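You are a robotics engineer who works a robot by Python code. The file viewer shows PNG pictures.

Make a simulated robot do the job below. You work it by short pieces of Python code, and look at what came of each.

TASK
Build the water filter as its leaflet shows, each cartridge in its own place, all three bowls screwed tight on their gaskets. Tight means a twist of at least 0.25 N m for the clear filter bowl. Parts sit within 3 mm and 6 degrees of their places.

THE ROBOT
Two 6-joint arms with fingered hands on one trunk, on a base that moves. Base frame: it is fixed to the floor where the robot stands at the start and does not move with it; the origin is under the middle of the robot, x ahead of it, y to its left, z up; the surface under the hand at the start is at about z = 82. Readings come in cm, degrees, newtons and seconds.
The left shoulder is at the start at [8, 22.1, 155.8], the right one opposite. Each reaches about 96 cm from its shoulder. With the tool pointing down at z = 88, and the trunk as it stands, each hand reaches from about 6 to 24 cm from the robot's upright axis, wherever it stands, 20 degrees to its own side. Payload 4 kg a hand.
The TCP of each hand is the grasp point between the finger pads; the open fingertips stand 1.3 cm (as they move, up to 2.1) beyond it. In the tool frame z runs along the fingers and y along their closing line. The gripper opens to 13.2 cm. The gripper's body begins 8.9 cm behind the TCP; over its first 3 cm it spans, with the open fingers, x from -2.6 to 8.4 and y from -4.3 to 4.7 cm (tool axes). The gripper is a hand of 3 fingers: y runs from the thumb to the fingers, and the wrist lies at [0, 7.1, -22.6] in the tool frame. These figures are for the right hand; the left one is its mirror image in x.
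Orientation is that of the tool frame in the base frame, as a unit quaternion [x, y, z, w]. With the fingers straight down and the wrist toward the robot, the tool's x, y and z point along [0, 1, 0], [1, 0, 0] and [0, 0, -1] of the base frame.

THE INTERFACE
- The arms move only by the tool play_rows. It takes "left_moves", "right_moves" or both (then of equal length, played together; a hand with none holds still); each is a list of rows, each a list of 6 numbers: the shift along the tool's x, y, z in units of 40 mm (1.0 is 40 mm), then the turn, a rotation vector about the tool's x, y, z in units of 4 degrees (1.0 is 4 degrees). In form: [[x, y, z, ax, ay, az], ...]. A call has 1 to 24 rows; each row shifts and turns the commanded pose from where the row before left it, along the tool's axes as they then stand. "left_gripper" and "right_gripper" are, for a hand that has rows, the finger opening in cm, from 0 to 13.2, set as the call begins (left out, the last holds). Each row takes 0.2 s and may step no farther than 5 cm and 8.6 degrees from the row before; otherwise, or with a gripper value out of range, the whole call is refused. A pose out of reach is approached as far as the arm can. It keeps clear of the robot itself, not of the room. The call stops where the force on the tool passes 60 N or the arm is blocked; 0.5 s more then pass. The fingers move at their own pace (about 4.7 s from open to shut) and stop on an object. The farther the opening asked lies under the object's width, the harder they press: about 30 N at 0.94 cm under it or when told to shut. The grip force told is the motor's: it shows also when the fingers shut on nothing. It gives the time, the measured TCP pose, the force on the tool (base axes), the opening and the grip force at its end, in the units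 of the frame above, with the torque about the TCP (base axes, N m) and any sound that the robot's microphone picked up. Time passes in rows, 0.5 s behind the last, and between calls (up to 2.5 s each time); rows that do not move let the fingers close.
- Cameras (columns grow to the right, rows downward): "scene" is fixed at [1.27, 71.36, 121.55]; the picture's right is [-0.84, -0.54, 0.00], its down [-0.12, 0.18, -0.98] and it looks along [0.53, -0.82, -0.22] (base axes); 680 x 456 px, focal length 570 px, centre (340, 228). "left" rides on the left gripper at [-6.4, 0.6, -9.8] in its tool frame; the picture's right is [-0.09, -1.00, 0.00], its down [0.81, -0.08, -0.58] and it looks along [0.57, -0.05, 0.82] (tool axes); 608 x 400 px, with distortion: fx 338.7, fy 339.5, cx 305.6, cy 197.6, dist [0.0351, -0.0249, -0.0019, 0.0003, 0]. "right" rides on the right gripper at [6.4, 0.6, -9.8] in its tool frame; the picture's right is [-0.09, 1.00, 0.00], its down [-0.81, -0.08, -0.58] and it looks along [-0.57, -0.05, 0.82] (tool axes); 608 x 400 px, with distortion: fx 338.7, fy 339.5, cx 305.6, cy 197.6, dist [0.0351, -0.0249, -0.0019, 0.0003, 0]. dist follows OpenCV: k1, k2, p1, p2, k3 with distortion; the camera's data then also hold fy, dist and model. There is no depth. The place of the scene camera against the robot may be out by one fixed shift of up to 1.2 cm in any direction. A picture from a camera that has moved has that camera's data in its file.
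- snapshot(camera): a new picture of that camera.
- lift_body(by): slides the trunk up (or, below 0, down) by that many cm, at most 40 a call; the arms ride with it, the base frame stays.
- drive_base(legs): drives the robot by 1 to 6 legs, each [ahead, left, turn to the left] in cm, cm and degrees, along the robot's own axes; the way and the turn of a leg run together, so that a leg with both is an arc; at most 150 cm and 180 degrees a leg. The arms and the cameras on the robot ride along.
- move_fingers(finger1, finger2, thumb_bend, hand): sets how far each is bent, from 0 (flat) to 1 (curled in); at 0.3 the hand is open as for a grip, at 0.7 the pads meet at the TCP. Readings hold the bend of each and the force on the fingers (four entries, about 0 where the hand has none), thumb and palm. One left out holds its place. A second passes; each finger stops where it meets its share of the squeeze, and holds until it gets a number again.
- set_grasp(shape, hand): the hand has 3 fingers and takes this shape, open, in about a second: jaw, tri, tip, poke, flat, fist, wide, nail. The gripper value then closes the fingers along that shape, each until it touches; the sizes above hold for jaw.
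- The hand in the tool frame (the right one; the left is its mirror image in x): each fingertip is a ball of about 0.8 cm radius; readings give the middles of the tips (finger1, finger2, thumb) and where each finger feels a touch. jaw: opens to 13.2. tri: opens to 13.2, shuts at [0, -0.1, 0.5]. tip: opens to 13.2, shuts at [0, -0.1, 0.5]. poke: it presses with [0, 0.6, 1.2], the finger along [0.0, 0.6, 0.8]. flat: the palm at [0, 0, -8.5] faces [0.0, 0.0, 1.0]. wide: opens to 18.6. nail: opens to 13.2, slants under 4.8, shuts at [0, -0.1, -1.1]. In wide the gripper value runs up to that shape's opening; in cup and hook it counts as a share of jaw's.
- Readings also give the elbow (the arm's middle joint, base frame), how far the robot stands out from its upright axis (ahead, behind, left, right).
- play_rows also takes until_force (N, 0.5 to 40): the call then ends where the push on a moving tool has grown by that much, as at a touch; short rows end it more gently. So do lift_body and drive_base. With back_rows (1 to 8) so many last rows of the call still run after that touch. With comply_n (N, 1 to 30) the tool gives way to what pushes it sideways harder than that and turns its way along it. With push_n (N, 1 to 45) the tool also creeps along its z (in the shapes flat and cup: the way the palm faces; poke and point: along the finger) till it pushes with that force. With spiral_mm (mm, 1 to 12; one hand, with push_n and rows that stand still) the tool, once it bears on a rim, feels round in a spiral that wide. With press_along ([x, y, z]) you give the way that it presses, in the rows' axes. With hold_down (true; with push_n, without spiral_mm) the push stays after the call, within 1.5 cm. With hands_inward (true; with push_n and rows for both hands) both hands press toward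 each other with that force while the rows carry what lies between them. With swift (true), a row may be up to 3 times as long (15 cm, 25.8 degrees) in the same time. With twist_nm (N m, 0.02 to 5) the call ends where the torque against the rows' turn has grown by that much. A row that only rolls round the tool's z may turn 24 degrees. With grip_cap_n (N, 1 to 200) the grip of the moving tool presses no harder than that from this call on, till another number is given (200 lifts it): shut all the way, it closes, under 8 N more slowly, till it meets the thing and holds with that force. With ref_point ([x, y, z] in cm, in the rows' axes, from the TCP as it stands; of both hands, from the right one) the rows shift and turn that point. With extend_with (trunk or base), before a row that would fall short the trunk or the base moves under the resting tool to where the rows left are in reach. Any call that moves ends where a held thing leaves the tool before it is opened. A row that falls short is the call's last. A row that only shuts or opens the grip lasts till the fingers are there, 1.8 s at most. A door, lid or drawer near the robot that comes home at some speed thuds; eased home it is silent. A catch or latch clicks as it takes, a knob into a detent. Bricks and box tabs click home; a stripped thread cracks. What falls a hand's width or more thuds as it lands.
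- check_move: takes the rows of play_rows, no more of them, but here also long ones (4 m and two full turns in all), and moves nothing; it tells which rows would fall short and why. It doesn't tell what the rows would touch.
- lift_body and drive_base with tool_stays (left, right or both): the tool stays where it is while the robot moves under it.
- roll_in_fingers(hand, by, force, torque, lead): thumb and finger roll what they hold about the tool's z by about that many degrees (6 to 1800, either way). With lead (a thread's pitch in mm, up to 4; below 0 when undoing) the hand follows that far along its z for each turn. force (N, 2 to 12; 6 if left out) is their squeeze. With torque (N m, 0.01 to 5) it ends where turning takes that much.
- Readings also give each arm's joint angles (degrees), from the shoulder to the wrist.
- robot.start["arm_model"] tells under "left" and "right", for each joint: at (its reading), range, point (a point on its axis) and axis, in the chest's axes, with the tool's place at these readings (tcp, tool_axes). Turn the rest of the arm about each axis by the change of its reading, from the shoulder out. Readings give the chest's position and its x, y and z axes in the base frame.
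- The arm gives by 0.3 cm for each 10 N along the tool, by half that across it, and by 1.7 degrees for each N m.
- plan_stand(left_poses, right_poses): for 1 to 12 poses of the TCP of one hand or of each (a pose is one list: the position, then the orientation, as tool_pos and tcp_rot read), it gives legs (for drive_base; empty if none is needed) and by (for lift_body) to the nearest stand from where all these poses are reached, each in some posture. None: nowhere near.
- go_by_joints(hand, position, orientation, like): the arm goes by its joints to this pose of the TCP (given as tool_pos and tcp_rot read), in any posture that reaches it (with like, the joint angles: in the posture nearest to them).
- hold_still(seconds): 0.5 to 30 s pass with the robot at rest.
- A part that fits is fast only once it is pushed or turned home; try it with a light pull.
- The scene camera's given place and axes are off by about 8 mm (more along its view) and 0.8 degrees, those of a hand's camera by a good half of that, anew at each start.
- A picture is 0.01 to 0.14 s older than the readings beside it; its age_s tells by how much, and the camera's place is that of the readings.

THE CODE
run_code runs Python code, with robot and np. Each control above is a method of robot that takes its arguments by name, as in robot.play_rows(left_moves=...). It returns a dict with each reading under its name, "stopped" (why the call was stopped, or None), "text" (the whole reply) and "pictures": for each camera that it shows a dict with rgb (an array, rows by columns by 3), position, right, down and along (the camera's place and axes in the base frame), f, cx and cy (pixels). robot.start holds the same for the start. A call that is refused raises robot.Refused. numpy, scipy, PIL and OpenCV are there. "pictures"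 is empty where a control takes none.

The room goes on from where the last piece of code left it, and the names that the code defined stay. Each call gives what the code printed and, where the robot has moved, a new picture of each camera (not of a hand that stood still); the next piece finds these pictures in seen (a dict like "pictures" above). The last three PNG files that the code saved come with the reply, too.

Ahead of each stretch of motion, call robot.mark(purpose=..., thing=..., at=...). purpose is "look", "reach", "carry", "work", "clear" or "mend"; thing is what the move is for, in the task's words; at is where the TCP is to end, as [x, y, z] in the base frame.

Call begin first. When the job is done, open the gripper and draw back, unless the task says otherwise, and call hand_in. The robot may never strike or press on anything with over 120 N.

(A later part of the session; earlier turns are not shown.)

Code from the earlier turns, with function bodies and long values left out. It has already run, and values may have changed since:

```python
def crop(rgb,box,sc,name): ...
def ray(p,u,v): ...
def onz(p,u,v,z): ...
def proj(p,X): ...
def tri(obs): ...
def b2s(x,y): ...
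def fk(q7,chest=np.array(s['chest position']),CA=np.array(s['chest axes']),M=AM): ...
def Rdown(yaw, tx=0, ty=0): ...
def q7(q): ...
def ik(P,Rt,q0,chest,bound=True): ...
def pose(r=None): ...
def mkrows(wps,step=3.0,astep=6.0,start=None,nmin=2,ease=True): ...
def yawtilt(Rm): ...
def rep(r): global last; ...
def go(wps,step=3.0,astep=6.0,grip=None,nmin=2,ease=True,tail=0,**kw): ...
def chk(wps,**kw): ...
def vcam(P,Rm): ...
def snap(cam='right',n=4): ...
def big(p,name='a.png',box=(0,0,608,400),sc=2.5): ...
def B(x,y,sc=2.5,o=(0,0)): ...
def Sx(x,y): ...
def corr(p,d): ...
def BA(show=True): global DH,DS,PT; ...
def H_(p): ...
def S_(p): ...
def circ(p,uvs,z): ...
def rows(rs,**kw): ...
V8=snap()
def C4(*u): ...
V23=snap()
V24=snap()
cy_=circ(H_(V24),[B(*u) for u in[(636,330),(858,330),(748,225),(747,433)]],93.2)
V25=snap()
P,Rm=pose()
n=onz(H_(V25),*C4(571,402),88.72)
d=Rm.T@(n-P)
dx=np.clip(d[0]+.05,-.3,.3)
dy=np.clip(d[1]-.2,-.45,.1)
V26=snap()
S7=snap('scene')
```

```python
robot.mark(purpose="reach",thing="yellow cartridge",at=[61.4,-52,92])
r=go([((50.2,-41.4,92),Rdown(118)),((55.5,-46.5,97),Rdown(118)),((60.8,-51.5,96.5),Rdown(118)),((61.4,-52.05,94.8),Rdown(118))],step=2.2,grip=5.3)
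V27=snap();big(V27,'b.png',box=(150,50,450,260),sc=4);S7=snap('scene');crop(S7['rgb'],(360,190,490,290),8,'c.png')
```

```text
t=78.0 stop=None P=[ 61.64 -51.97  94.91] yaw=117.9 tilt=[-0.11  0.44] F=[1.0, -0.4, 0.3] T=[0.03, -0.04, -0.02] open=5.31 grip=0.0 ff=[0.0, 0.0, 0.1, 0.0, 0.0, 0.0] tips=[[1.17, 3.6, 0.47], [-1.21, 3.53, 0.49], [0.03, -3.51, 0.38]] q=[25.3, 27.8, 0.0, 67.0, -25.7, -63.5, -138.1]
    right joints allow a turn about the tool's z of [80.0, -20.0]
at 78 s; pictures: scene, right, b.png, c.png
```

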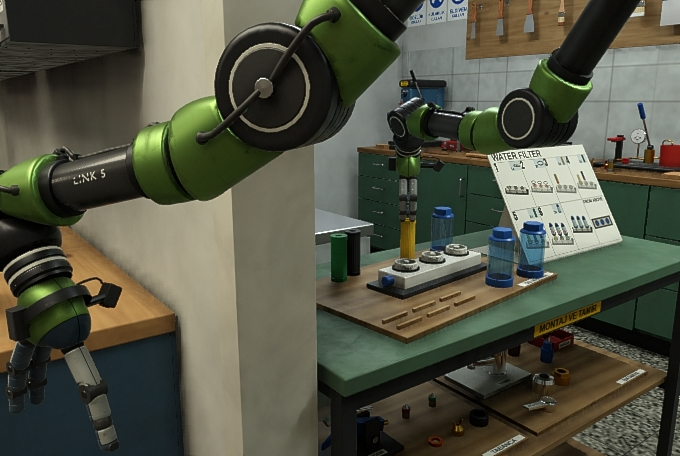

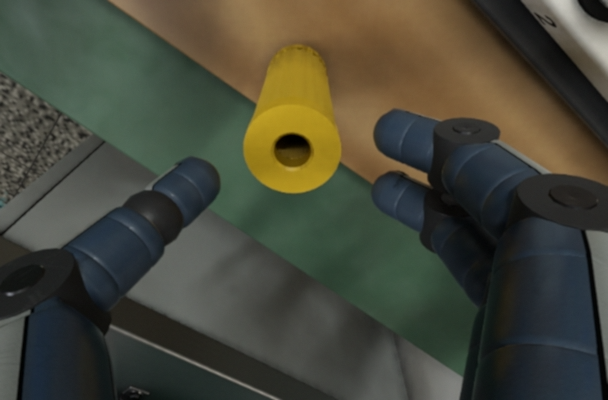

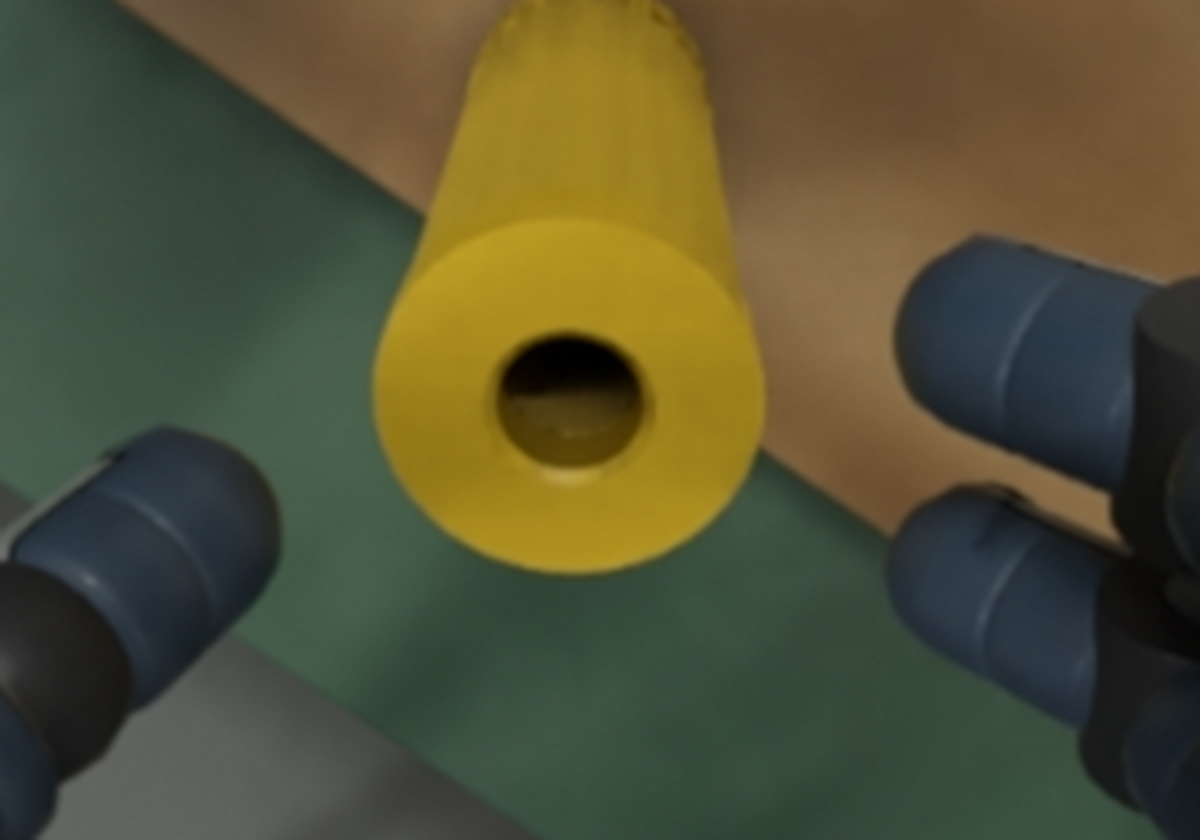

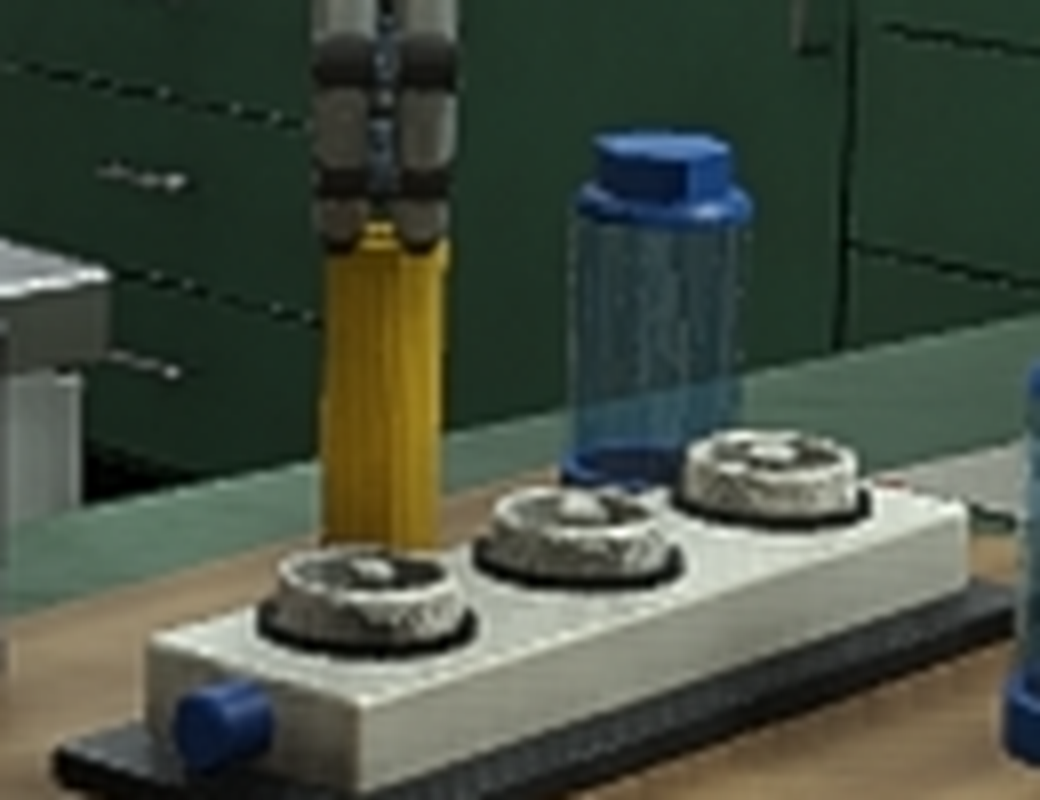

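```python
c=circ(H_(V27),[C4(*u) for u in[(372,392),(768,392),(570,215),(572,576)]],93.2);print(c)
Rg=Rdown(118);T=np.r_[c[0],91.8]-Rg@[0,.1,0]
r=go([(T,Rg)],step=.9)
r=rows([[0,0,0]]*6,grip=2.0,grip_cap_n=10)
V28=snap();big(V28,'b.png',box=(150,20,450,260),sc=4);S7=snap('scene');crop(S7['rgb'],(375,190,445,270),11,'c.png');P28=pose()
```

```text
(array([ 61.32, -52.05]), np.float64(1.817), np.float64(0.006))
t=79.4 stop=None P=[ 61.1  -52.14  91.68] yaw=117.9 tilt=[ 0.39 -0.14] F=[-0.2, -0.4, -0.1] T=[-0.03, 0.0, -0.01] open=5.31 grip=0.0 ff=[0.0, 0.1, 0.0, 0.0, 0.1, 0.1] tips=[[1.17, 3.6, 0.47], [-1.21, 3.53, 0.49], [0.03, -3.51, 0.38]] q=[25.6, 27.4, 0.0, 62.6, -26.7, -58.4, -135.7]
    right joints allow a turn about the tool's z of [70.0, -20.0]
t=81.4 stop=None P=[ 61.1  -52.12  91.67] yaw=117.9 tilt=[ 0.39 -0.14] F=[-0.1, -0.5, 0.6] T=[-0.01, -0.01, 0.0] open=2.76 grip=8.9 ff=[3.6, 4.3, 0.0, 0.0, 8.0, 0.1] tips=[[1.18, 2.11, 0.47], [-1.22, 2.23, 0.53], [-0.03, -2.18, 0.28]] q=[25.6, 27.3, 0.0, 62.6, -26.7, -58.4, -135.7]
    left_mean force [0.12, -0.1, -0.16]
    right_mean force [0.16, 0.0, 0.11]
    right_touch [[0.75, 1.65, 0.43], [-0.69, 1.68, 0.46], [-0.02, -1.51, 0.4]]
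    right joints allow a turn about the tool's z of [70.0, -20.0]
at 81 s; pictures: scene, right, b.png, c.png
```

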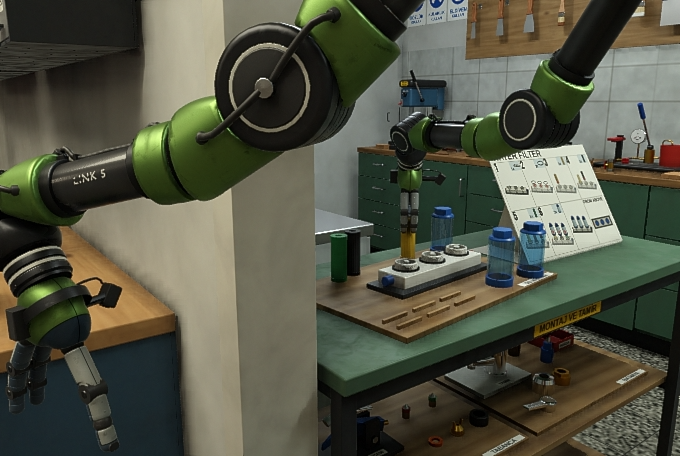

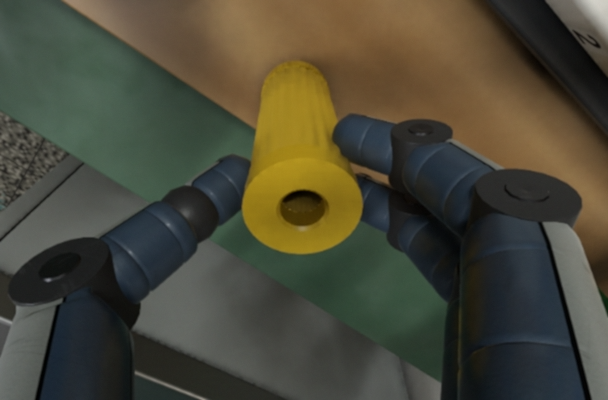

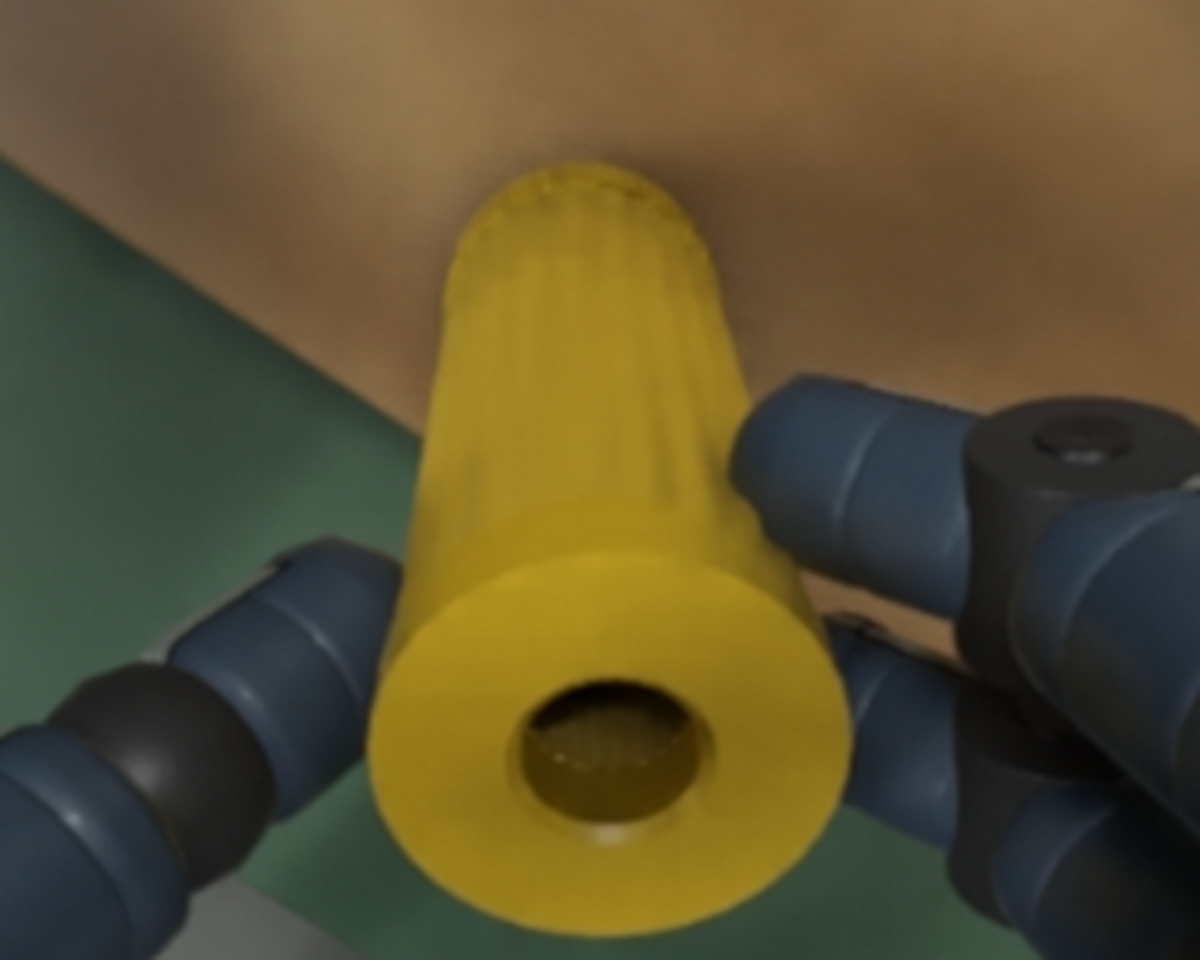

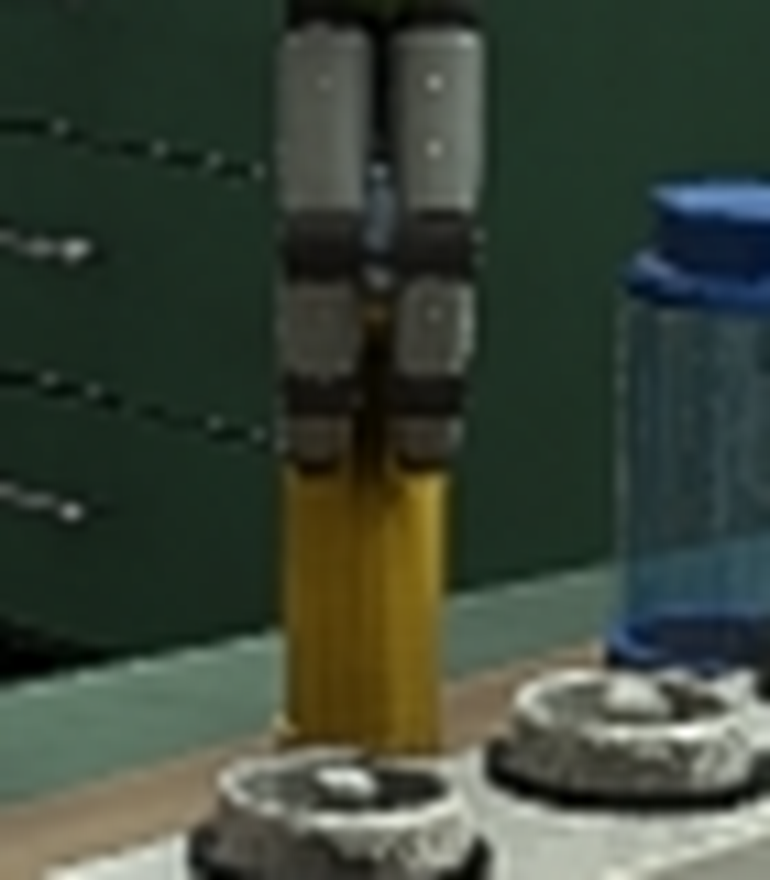

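```python
N3=np.array([47.95,-49.66]);N2=np.array([50.14,-41.08]);N1=np.array([52.2,-32.55])
Rg=Rdown(118);T=np.r_[N3,98.0]-Rg@[-.15,0,0]
robot.mark(purpose="carry",thing="yellow cartridge",at=[47.9,-49.7,95.6])
r=go([((61,-52.1,96.5),Rg),((57,-51.3,100),Rg),((50,-50.1,100),Rg),(T,Rg)],step=1.8)
V29=snap();big(V29,'b.png',box=(200,20,400,260),sc=4.5);S7=snap('scene');crop(S7['rgb'],(425,185,495,270),11,'c.png')
```

```text
t=84.8 stop=None P=[ 47.77 -49.75  98.16] yaw=118.0 tilt=[-0.08 -0.14] F=[0.2, 1.3, 0.0] T=[-0.02, -0.01, -0.02] open=2.73 grip=10.1 ff=[3.1, 4.5, 0.1, 0.1, 7.8, 0.1] tips=[[1.18, 2.11, 0.47], [-1.22, 2.23, 0.53], [0.04, -2.14, 0.45]] q=[30.7, 7.3, 0.0, 101.9, -20.2, -74.5, -149.2]
    right_touch [[0.84, 1.62, 0.47], [-0.75, 1.74, 0.52], [-0.04, -1.55, 0.38]]
    right joints allow a turn about the tool's z of [70.0, -20.0]
at 85 s; pictures: scene, right, b.png, c.png
```

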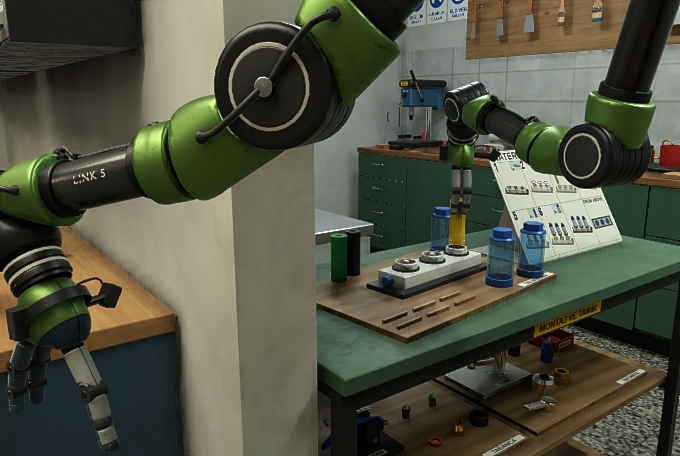

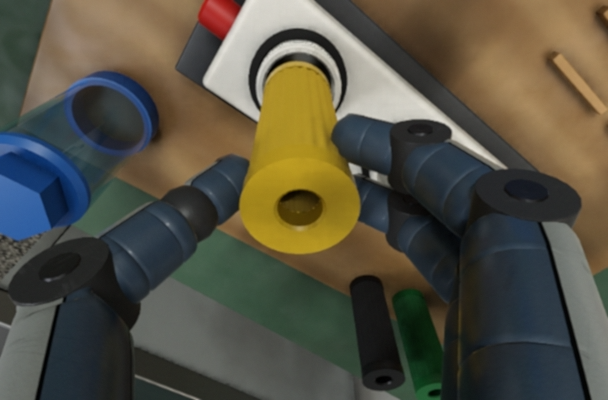

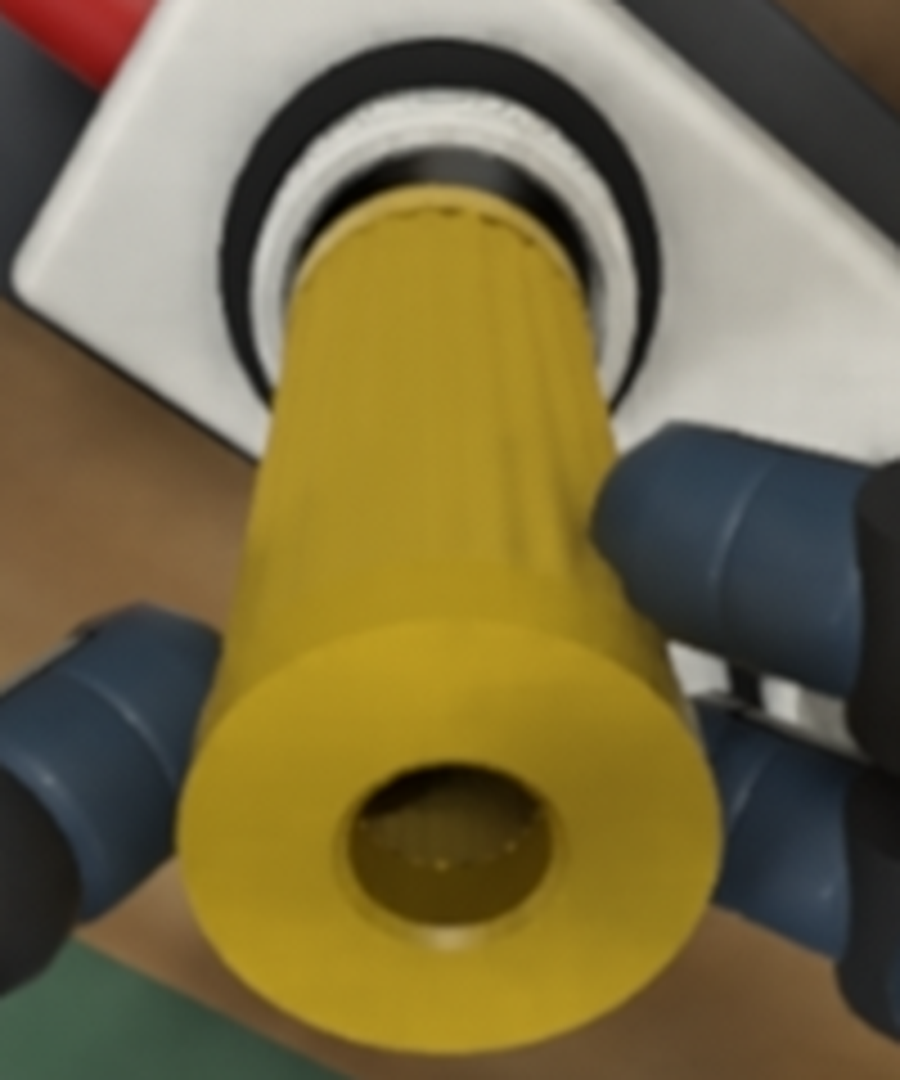

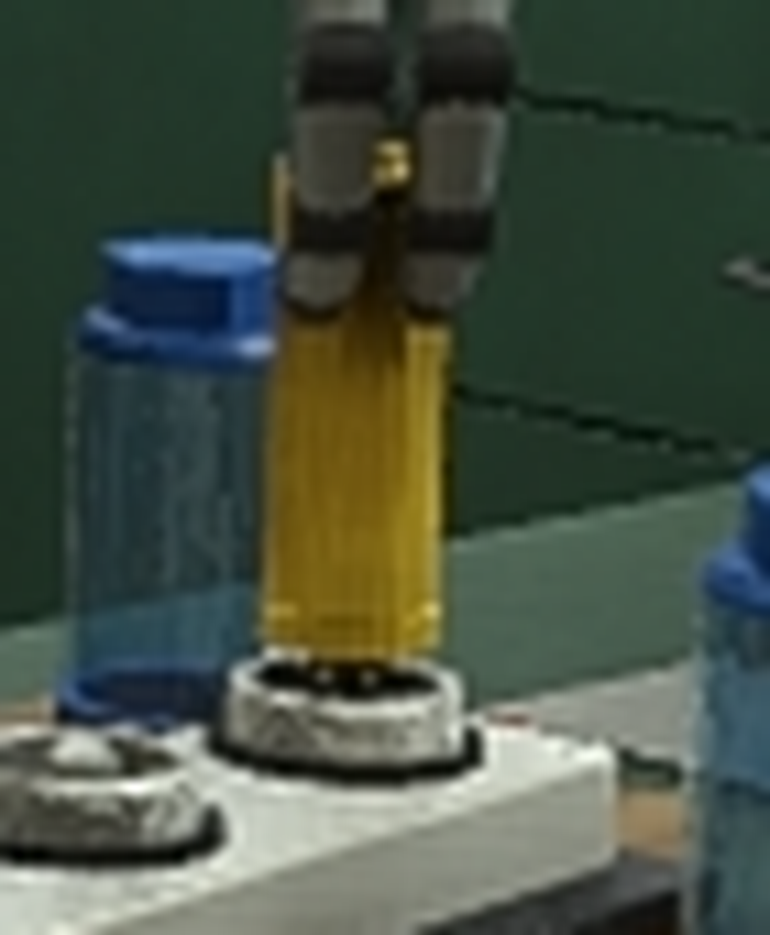

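```python
r=rows([[-.05,.09,.4],[0,0,.35]]+[[0,0,.25]]*10,until_force=5)
V30=snap();big(V30,'b.png',box=(200,20,400,260),sc=4.5);S7=snap('scene');crop(S7['rgb'],(425,185,495,270),11,'c.png')
```

```text
t=87.7 stop=stopped in row 12 (right hand): the force on the tool changed by as much as was asked; the commanded pose now lies on the row's line, as far along as the tool got P=[ 47.88 -49.66  95.52] yaw=118.0 tilt=[-0.08 -0.14] F=[0.1, -0.1, 0.8] T=[0.0, 0.02, -0.01] open=2.85 grip=10.0 ff=[4.1, 5.1, 0.0, 0.0, 9.3, 0.0] tips=[[1.27, 2.1, 0.44], [-1.12, 2.08, 0.36], [0.04, -2.14, 0.45]] q=[30.5, 6.6, 0.0, 98.6, -20.7, -70.8, -147.6]
    right_touch [[0.72, 1.64, 0.38], [-0.73, 1.61, 0.37], [-0.04, -1.47, 0.38]]
    right joints allow a turn about the tool's z of [80.0, -20.0]
    stopped in row 12 (right hand) the force on the tool changed by as much as was asked; the commanded pose now lies on the row's line, as far along as the tool got
at 88 s; pictures: scene, right, b.png, c.png
```

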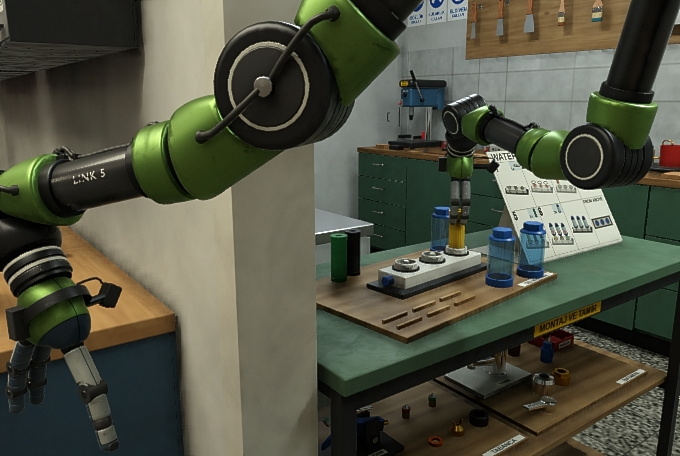

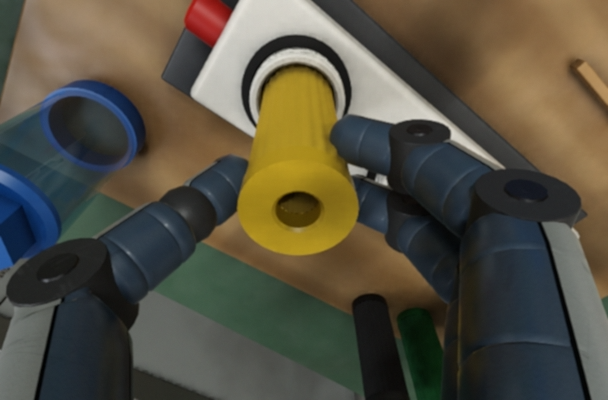

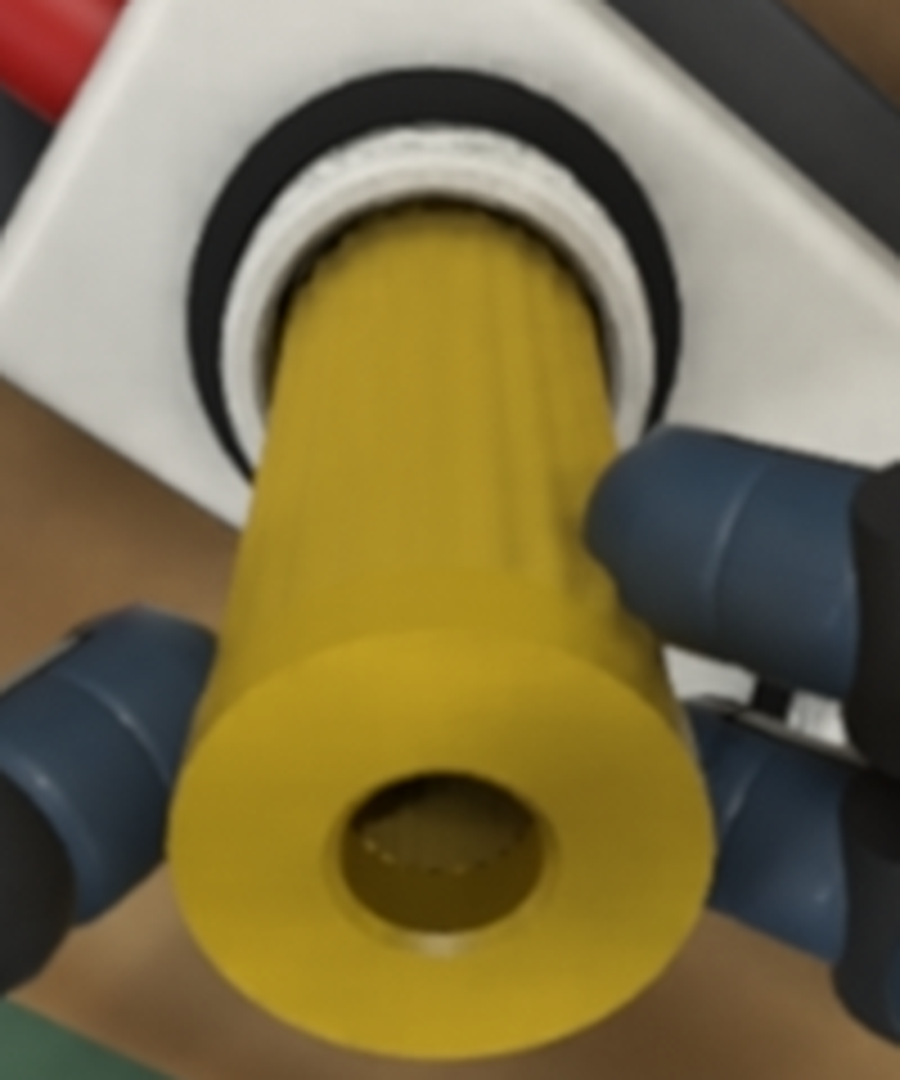

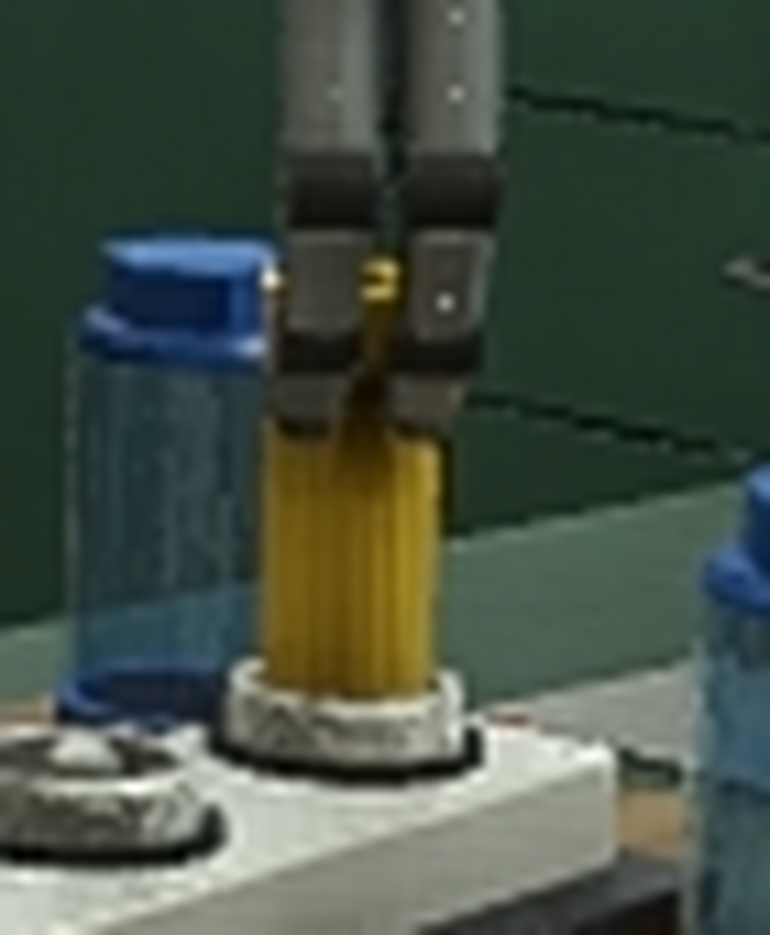

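```python
def C5(*u): return B(*u,5,(180,50))
top=onz(H_(V8),*C5(589,662),88.75)
for z in(86.5,86.8,87.1,87.4): print(z,np.linalg.norm((onz(H_(V8),*C5(592,450),z)-top)[:2]))
print('spigot r',np.linalg.norm(onz(H_(V8),*C5(490,635),88.45)-onz(H_(V8),*C5(690,635),88.45))/2)
robot.mark(purpose="work",thing="yellow cartridge",at=[47.9,-49.66,95.4])
r=rows([[0,0,.08]]*2+[[0,0,0]]*3,push_n=8)
```

```text
86.5 0.4783166504446445
86.8 0.618230602530331
87.1 0.7584727469296424
87.4 0.8988894859116722
spigot r 0.680172545261029
t=89.0 stop=None P=[ 47.8  -49.76  95.59] yaw=117.9 tilt=[ 0.17 -0.19] F=[-1.5, -2.3, 9.4] T=[0.04, 0.01, -0.01] open=2.85 grip=9.6 ff=[4.7, 5.1, 0.1, 0.0, 10.9, 0.0] tips=[[1.18, 2.03, 0.43], [-1.12, 2.08, 0.36], [0.04, -2.14, 0.45]] q=[30.6, 6.6, 0.0, 98.3, -20.8, -70.3, -147.4]
    left_mean force [-0.08, 0.14, -0.06]
    right_mean force [-0.61, -1.65, 7.13]
    right_touch [[0.78, 1.5, 0.32], [-0.88, 1.63, 0.38], [-0.05, -1.59, 0.38]]
    right joints allow a turn about the tool's z of [80.0, -20.0]
at 89 s; pictures: scene
```

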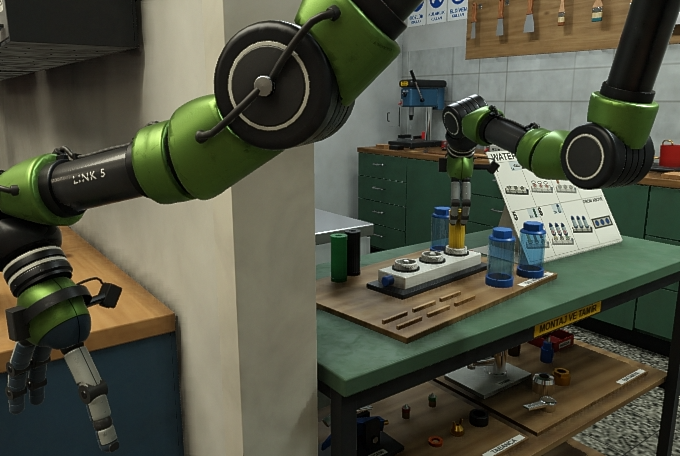

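```python
robot.mark(purpose="clear",thing="yellow cartridge",at=[48,-49.6,100])
r=rows([[0,0,-.12]]*2,grip=5.2)
robot.mark(purpose="reach",thing="black cartridge",at=[66.45,-34.45,91.8])
r=go([((48,-49.6,100),Rdown(118)),((58,-41.5,101),Rdown(136)),((66,-34.8,97.5),Rdown(150)),((66.45,-34.45,95.3),Rdown(150))],step=2.4)
V31=snap();big(V31,'b.png');S7=snap('scene');crop(S7['rgb'],(320,190,480,290),7,'c.png')
```

```text
t=89.9 stop=None P=[ 47.85 -49.38  95.4 ] yaw=117.9 tilt=[ 0.03 -0.11] F=[0.9, 0.4, -0.1] T=[-0.02, 0.04, 0.03] open=4.31 grip=0.0 ff=[0.1, 0.0, 0.0, 0.0, 0.1, 0.0] tips=[[1.19, 2.91, 0.41], [-1.11, 2.82, 0.51], [0.01, -3.09, 0.43]] q=[30.5, 6.5, 0.0, 98.3, -20.8, -70.5, -147.4]
    right joints allow a turn about the tool's z of [80.0, -20.0]
t=93.7 stop=None P=[ 66.42 -34.72  95.15] yaw=150.4 tilt=[-0.3  -0.17] F=[0.1, -0.4, 0.1] T=[-0.01, 0.01, 0.0] open=5.2 grip=0.1 ff=[0.1, 0.0, 0.0, 0.0, 0.1, 0.1] tips=[[1.14, 3.32, 0.49], [-1.21, 3.25, 0.49], [-0.03, -3.46, 0.47]] q=[10.1, 23.3, 0.0, 74.7, -14.0, -60.4, -157.6]
    right joints allow a turn about the tool's z of [110.0, -10.0]
at 94 s; pictures: scene, right, b.png, c.png
```

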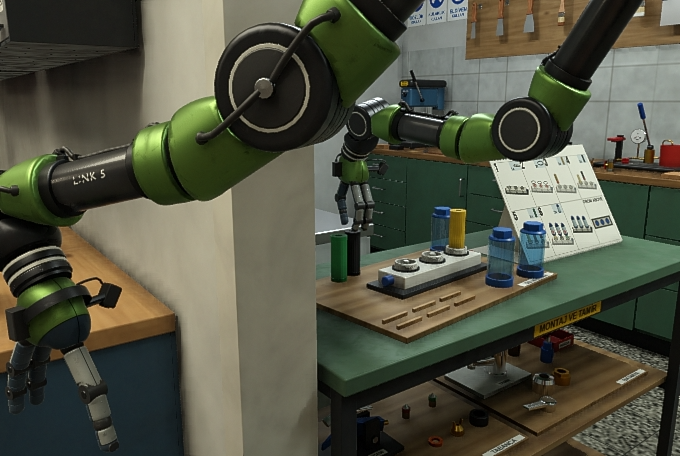

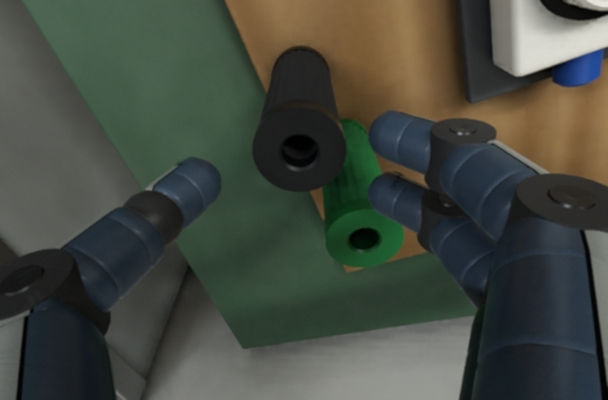

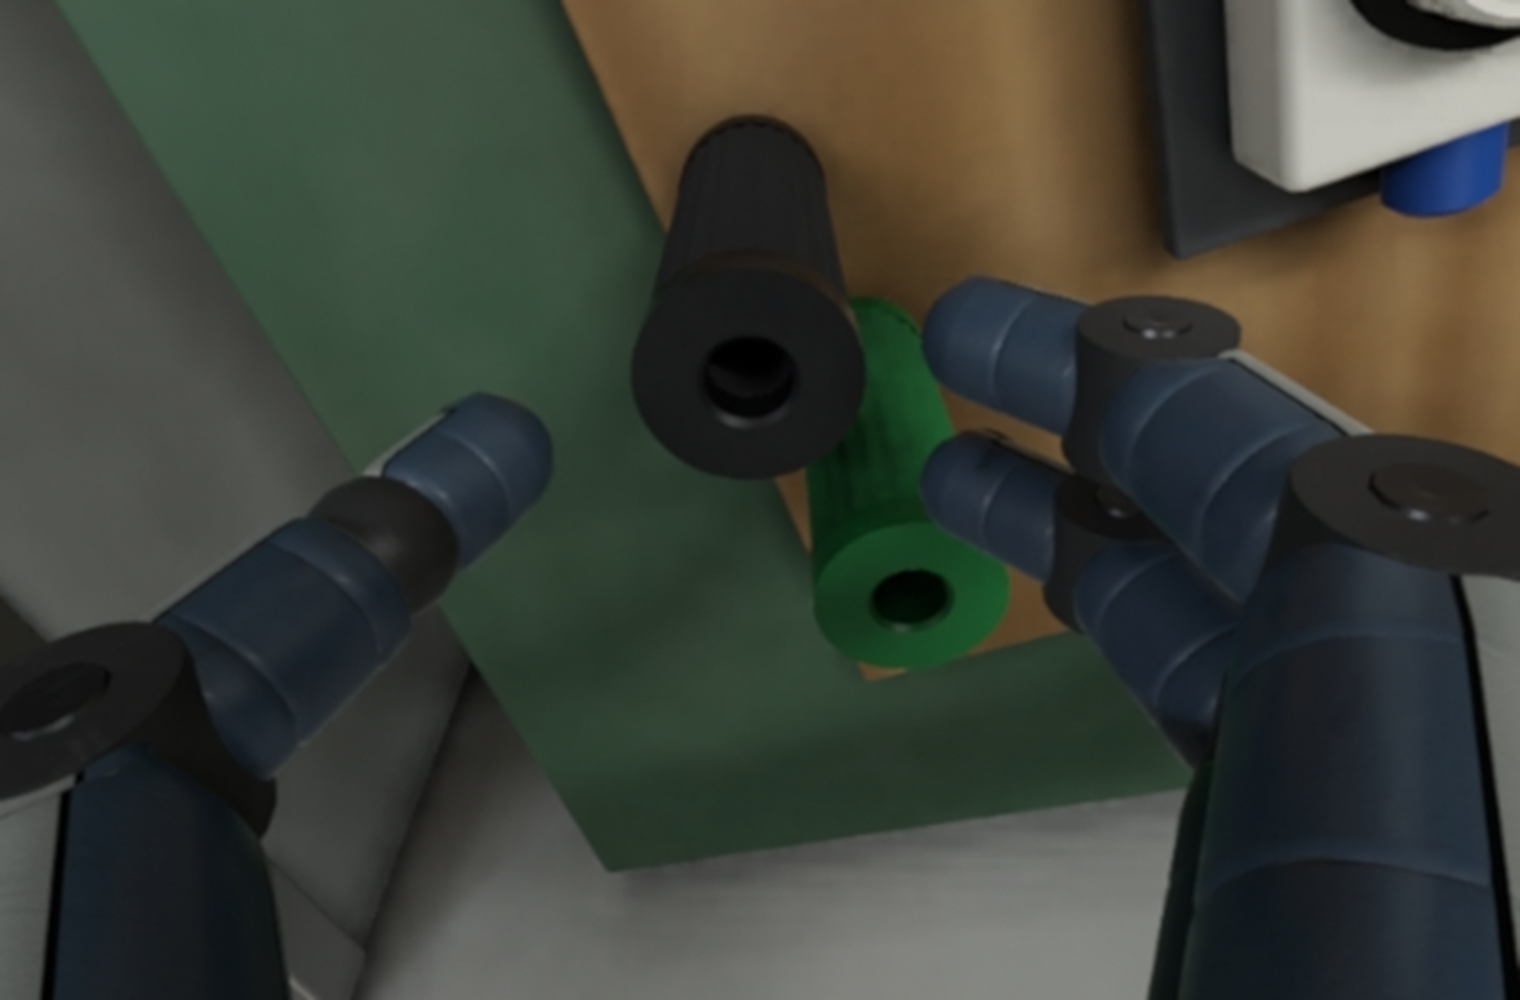

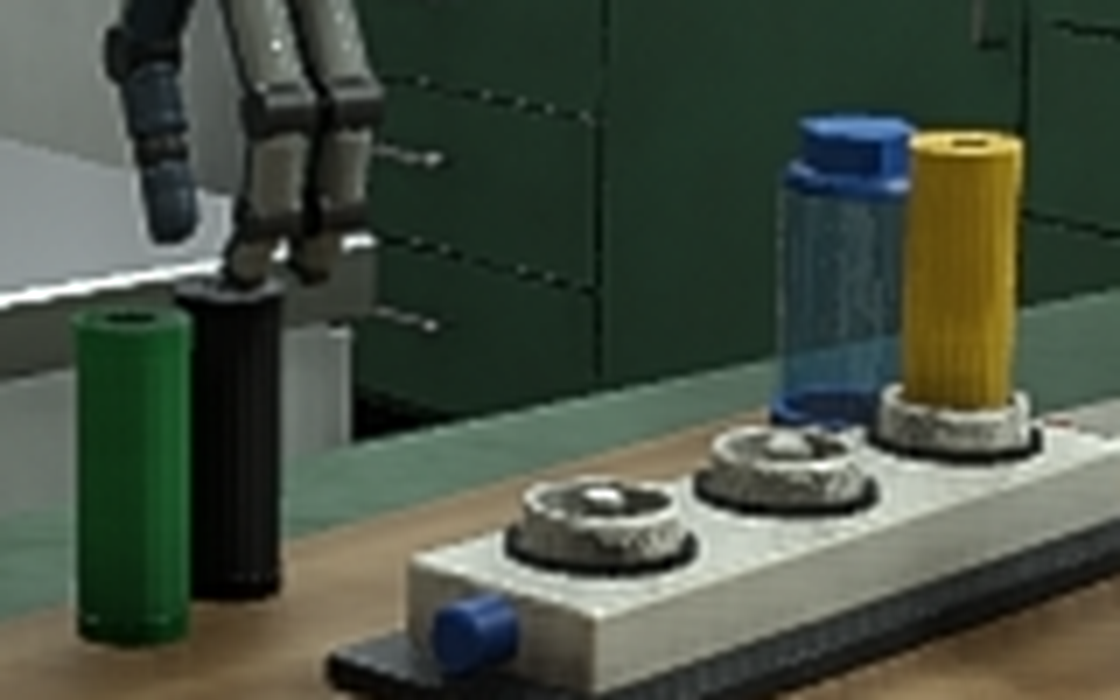

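```python
c=circ(H_(V31),[B(*u) for u in[(631,375),(867,372),(750,265),(750,480)]],93.2)
cg=circ(H_(V31),[B(*u) for u in[(813,600),(1010,592),(913,522),(908,668)]],93.2);print(c,cg)
Rg=Rdown(150.4);T=np.r_[c[0],91.9]-Rg@[0,.08,0];dg=Rg.T@(np.r_[cg[0],91.9]-T);print(dg)
assert dg[0]<-4.3
r=go([(T,Rg)],step=.8)
r=rows([[0,0,0]]*6,grip=2.0,grip_cap_n=10)
zb=pose()[0][2]-83.2
assert 2.5<r['right_opening']<3.1
Rn=Rdown(120);Tn=np.r_[N2,89.5+zb]
robot.mark(purpose="carry",thing="black cartridge",at=[50.14,-41.08,95.6])
r=go([(T+[-.3,-.3,4.8],Rdown(149)),((62,-37,100),Rdown(140)),((52.5,-40.3,100),Rdown(123)),(Tn,Rn)],step=1.9)
V32=snap();big(V32,'b.png',box=(200,20,400,260),sc=4.5);S7=snap('scene');crop(S7['rgb'],(400,190,470,275),11,'c.png')
```

```text
(array([ 66.26, -34.54]), np.float64(1.802), np.float64(0.009)) (array([ 66.41, -29.23]), np.float64(1.782), np.float64(0.003))
[-4.69  2.57  0.  ]
t=95.1 stop=None P=[ 66.35 -34.62  92.08] yaw=150.4 tilt=[0.3  0.17] F=[0.4, -0.9, 0.4] T=[0.03, -0.01, -0.02] open=5.2 grip=0.1 ff=[0.0, 0.1, 0.0, 0.0, 0.1, 0.0] tips=[[1.14, 3.32, 0.49], [-1.21, 3.25, 0.49], [-0.03, -3.46, 0.47]] q=[9.7, 23.1, 0.0, 69.8, -15.5, -55.3, -155.6]
    right joints allow a turn about the tool's z of [90.0, -10.0]
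t=97.0 stop=None P=[ 66.33 -34.61  92.07] yaw=150.4 tilt=[0.2  0.12] F=[0.3, -0.3, 0.5] T=[-0.01, 0.0, -0.04] open=2.92 grip=7.1 ff=[2.9, 2.3, 0.0, 0.0, 5.3, 0.0] tips=[[1.21, 2.28, 0.4], [-1.28, 2.16, 0.41], [-0.03, -2.22, 0.34]] q=[9.7, 23.1, 0.0, 69.8, -15.5, -55.3, -155.6]
    left_mean force [0.06, 0.03, 0.07]
    right_mean force [-0.11, -0.07, -0.21]
    right_touch [[0.84, 1.83, 0.57], [-0.75, 1.62, 0.39], [-0.04, -1.52, 0.35]]
    right joints allow a turn about the tool's z of [90.0, -10.0]
t=100.5 stop=None P=[ 50.06 -40.9   98.29] yaw=119.8 tilt=[-0.2  0.3] F=[0.1, 0.2, 0.1] T=[0.0, 0.0, 0.0] open=2.78 grip=10.4 ff=[4.5, 3.4, 0.1, 0.0, 8.2, 0.1] tips=[[1.21, 2.28, 0.4], [-1.28, 2.16, 0.41], [-0.04, -2.12, 0.32]] q=[18.3, 5.0, 0.0, 105.0, -25.9, -79.5, -140.4]
    right_touch [[0.83, 1.79, 0.56], [-0.79, 1.45, 0.41], [0.01, -1.49, 0.36]]
    right joints allow a turn about the tool's z of [60.0, -30.0]
at 100 s; pictures: scene, right, b.png, c.png
```

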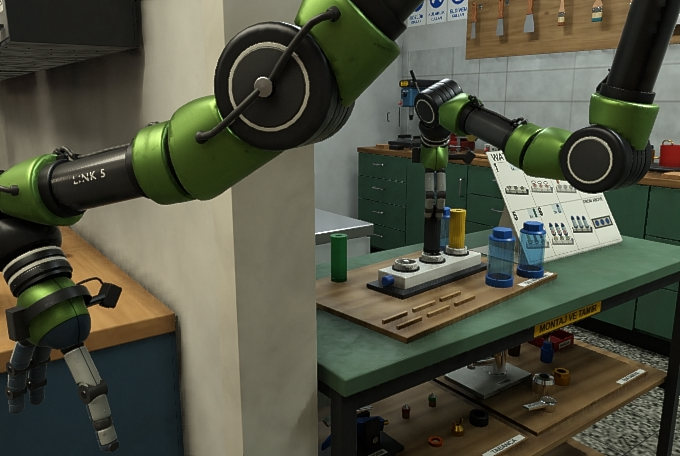

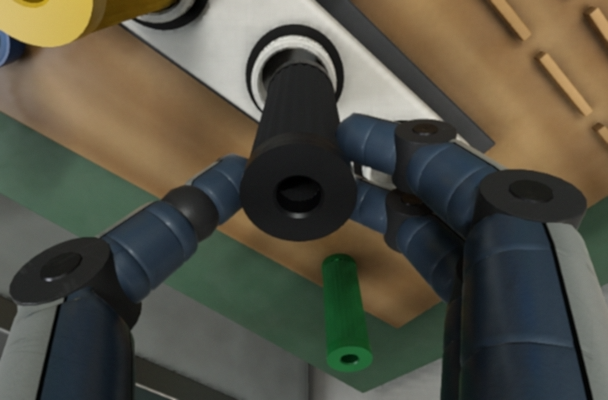

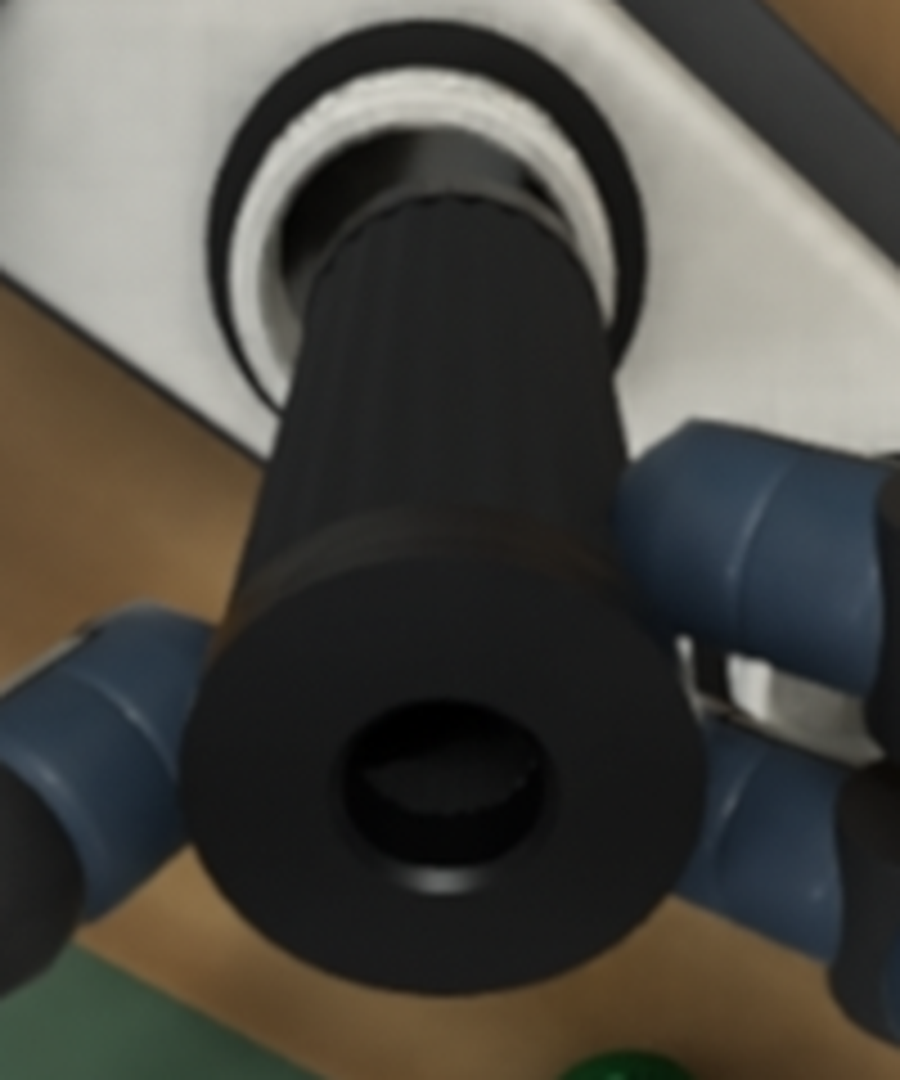

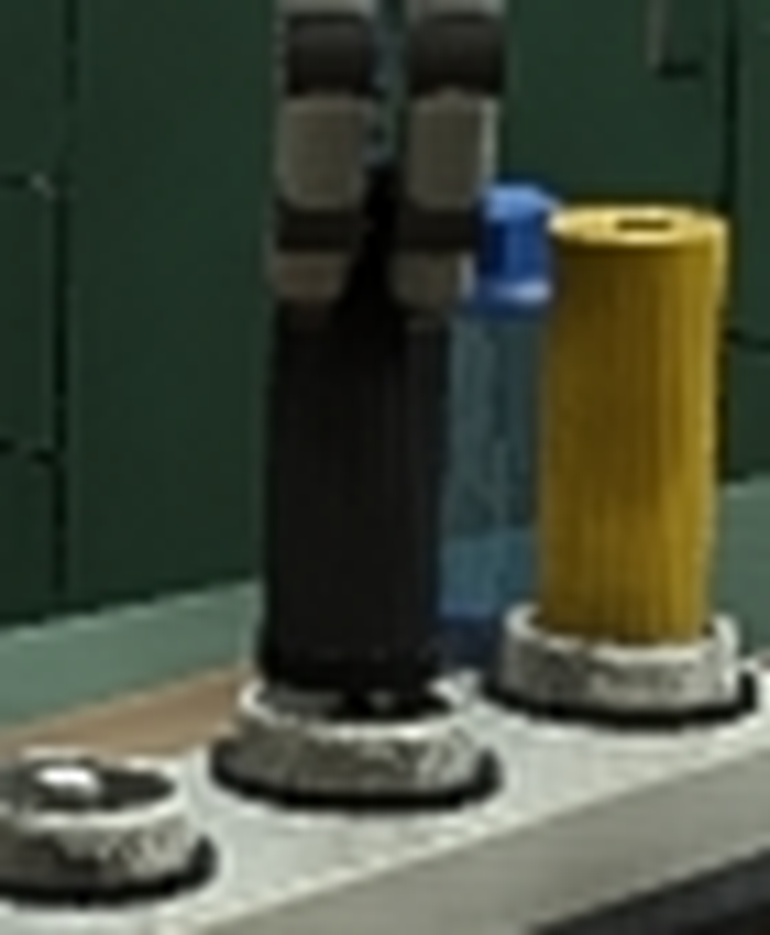

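```python
r=rows([[.07,-.065,.15,.5,.5,0]]*2+[[0,0,.24]]*10,until_force=6)
V33=snap();big(V33,'b.png',box=(200,20,400,260),sc=4.5);S7=snap('scene');crop(S7['rgb'],(400,190,470,275),11,'c.png');print(pose()[0][2]-zb)
```

```text
t=103.1 stop=None P=[ 50.06 -41.18  96.05] yaw=119.8 tilt=[1.1  0.77] F=[0.8, -0.7, 3.1] T=[0.03, -0.02, 0.0] open=2.78 grip=10.2 ff=[4.9, 3.5, 0.0, 0.0, 9.4, 0.0] tips=[[1.22, 2.19, 0.5], [-1.23, 1.94, 0.37], [-0.04, -2.12, 0.32]] q=[18.1, 4.0, 0.0, 102.0, -27.6, -75.3, -138.4]
    right_touch [[0.8, 1.71, 0.52], [-0.79, 1.58, 0.44], [-0.06, -1.53, 0.42]]
    right joints allow a turn about the tool's z of [70.0, -30.0]
87.18
at 103 s; pictures: scene, right, b.png, c.png
```

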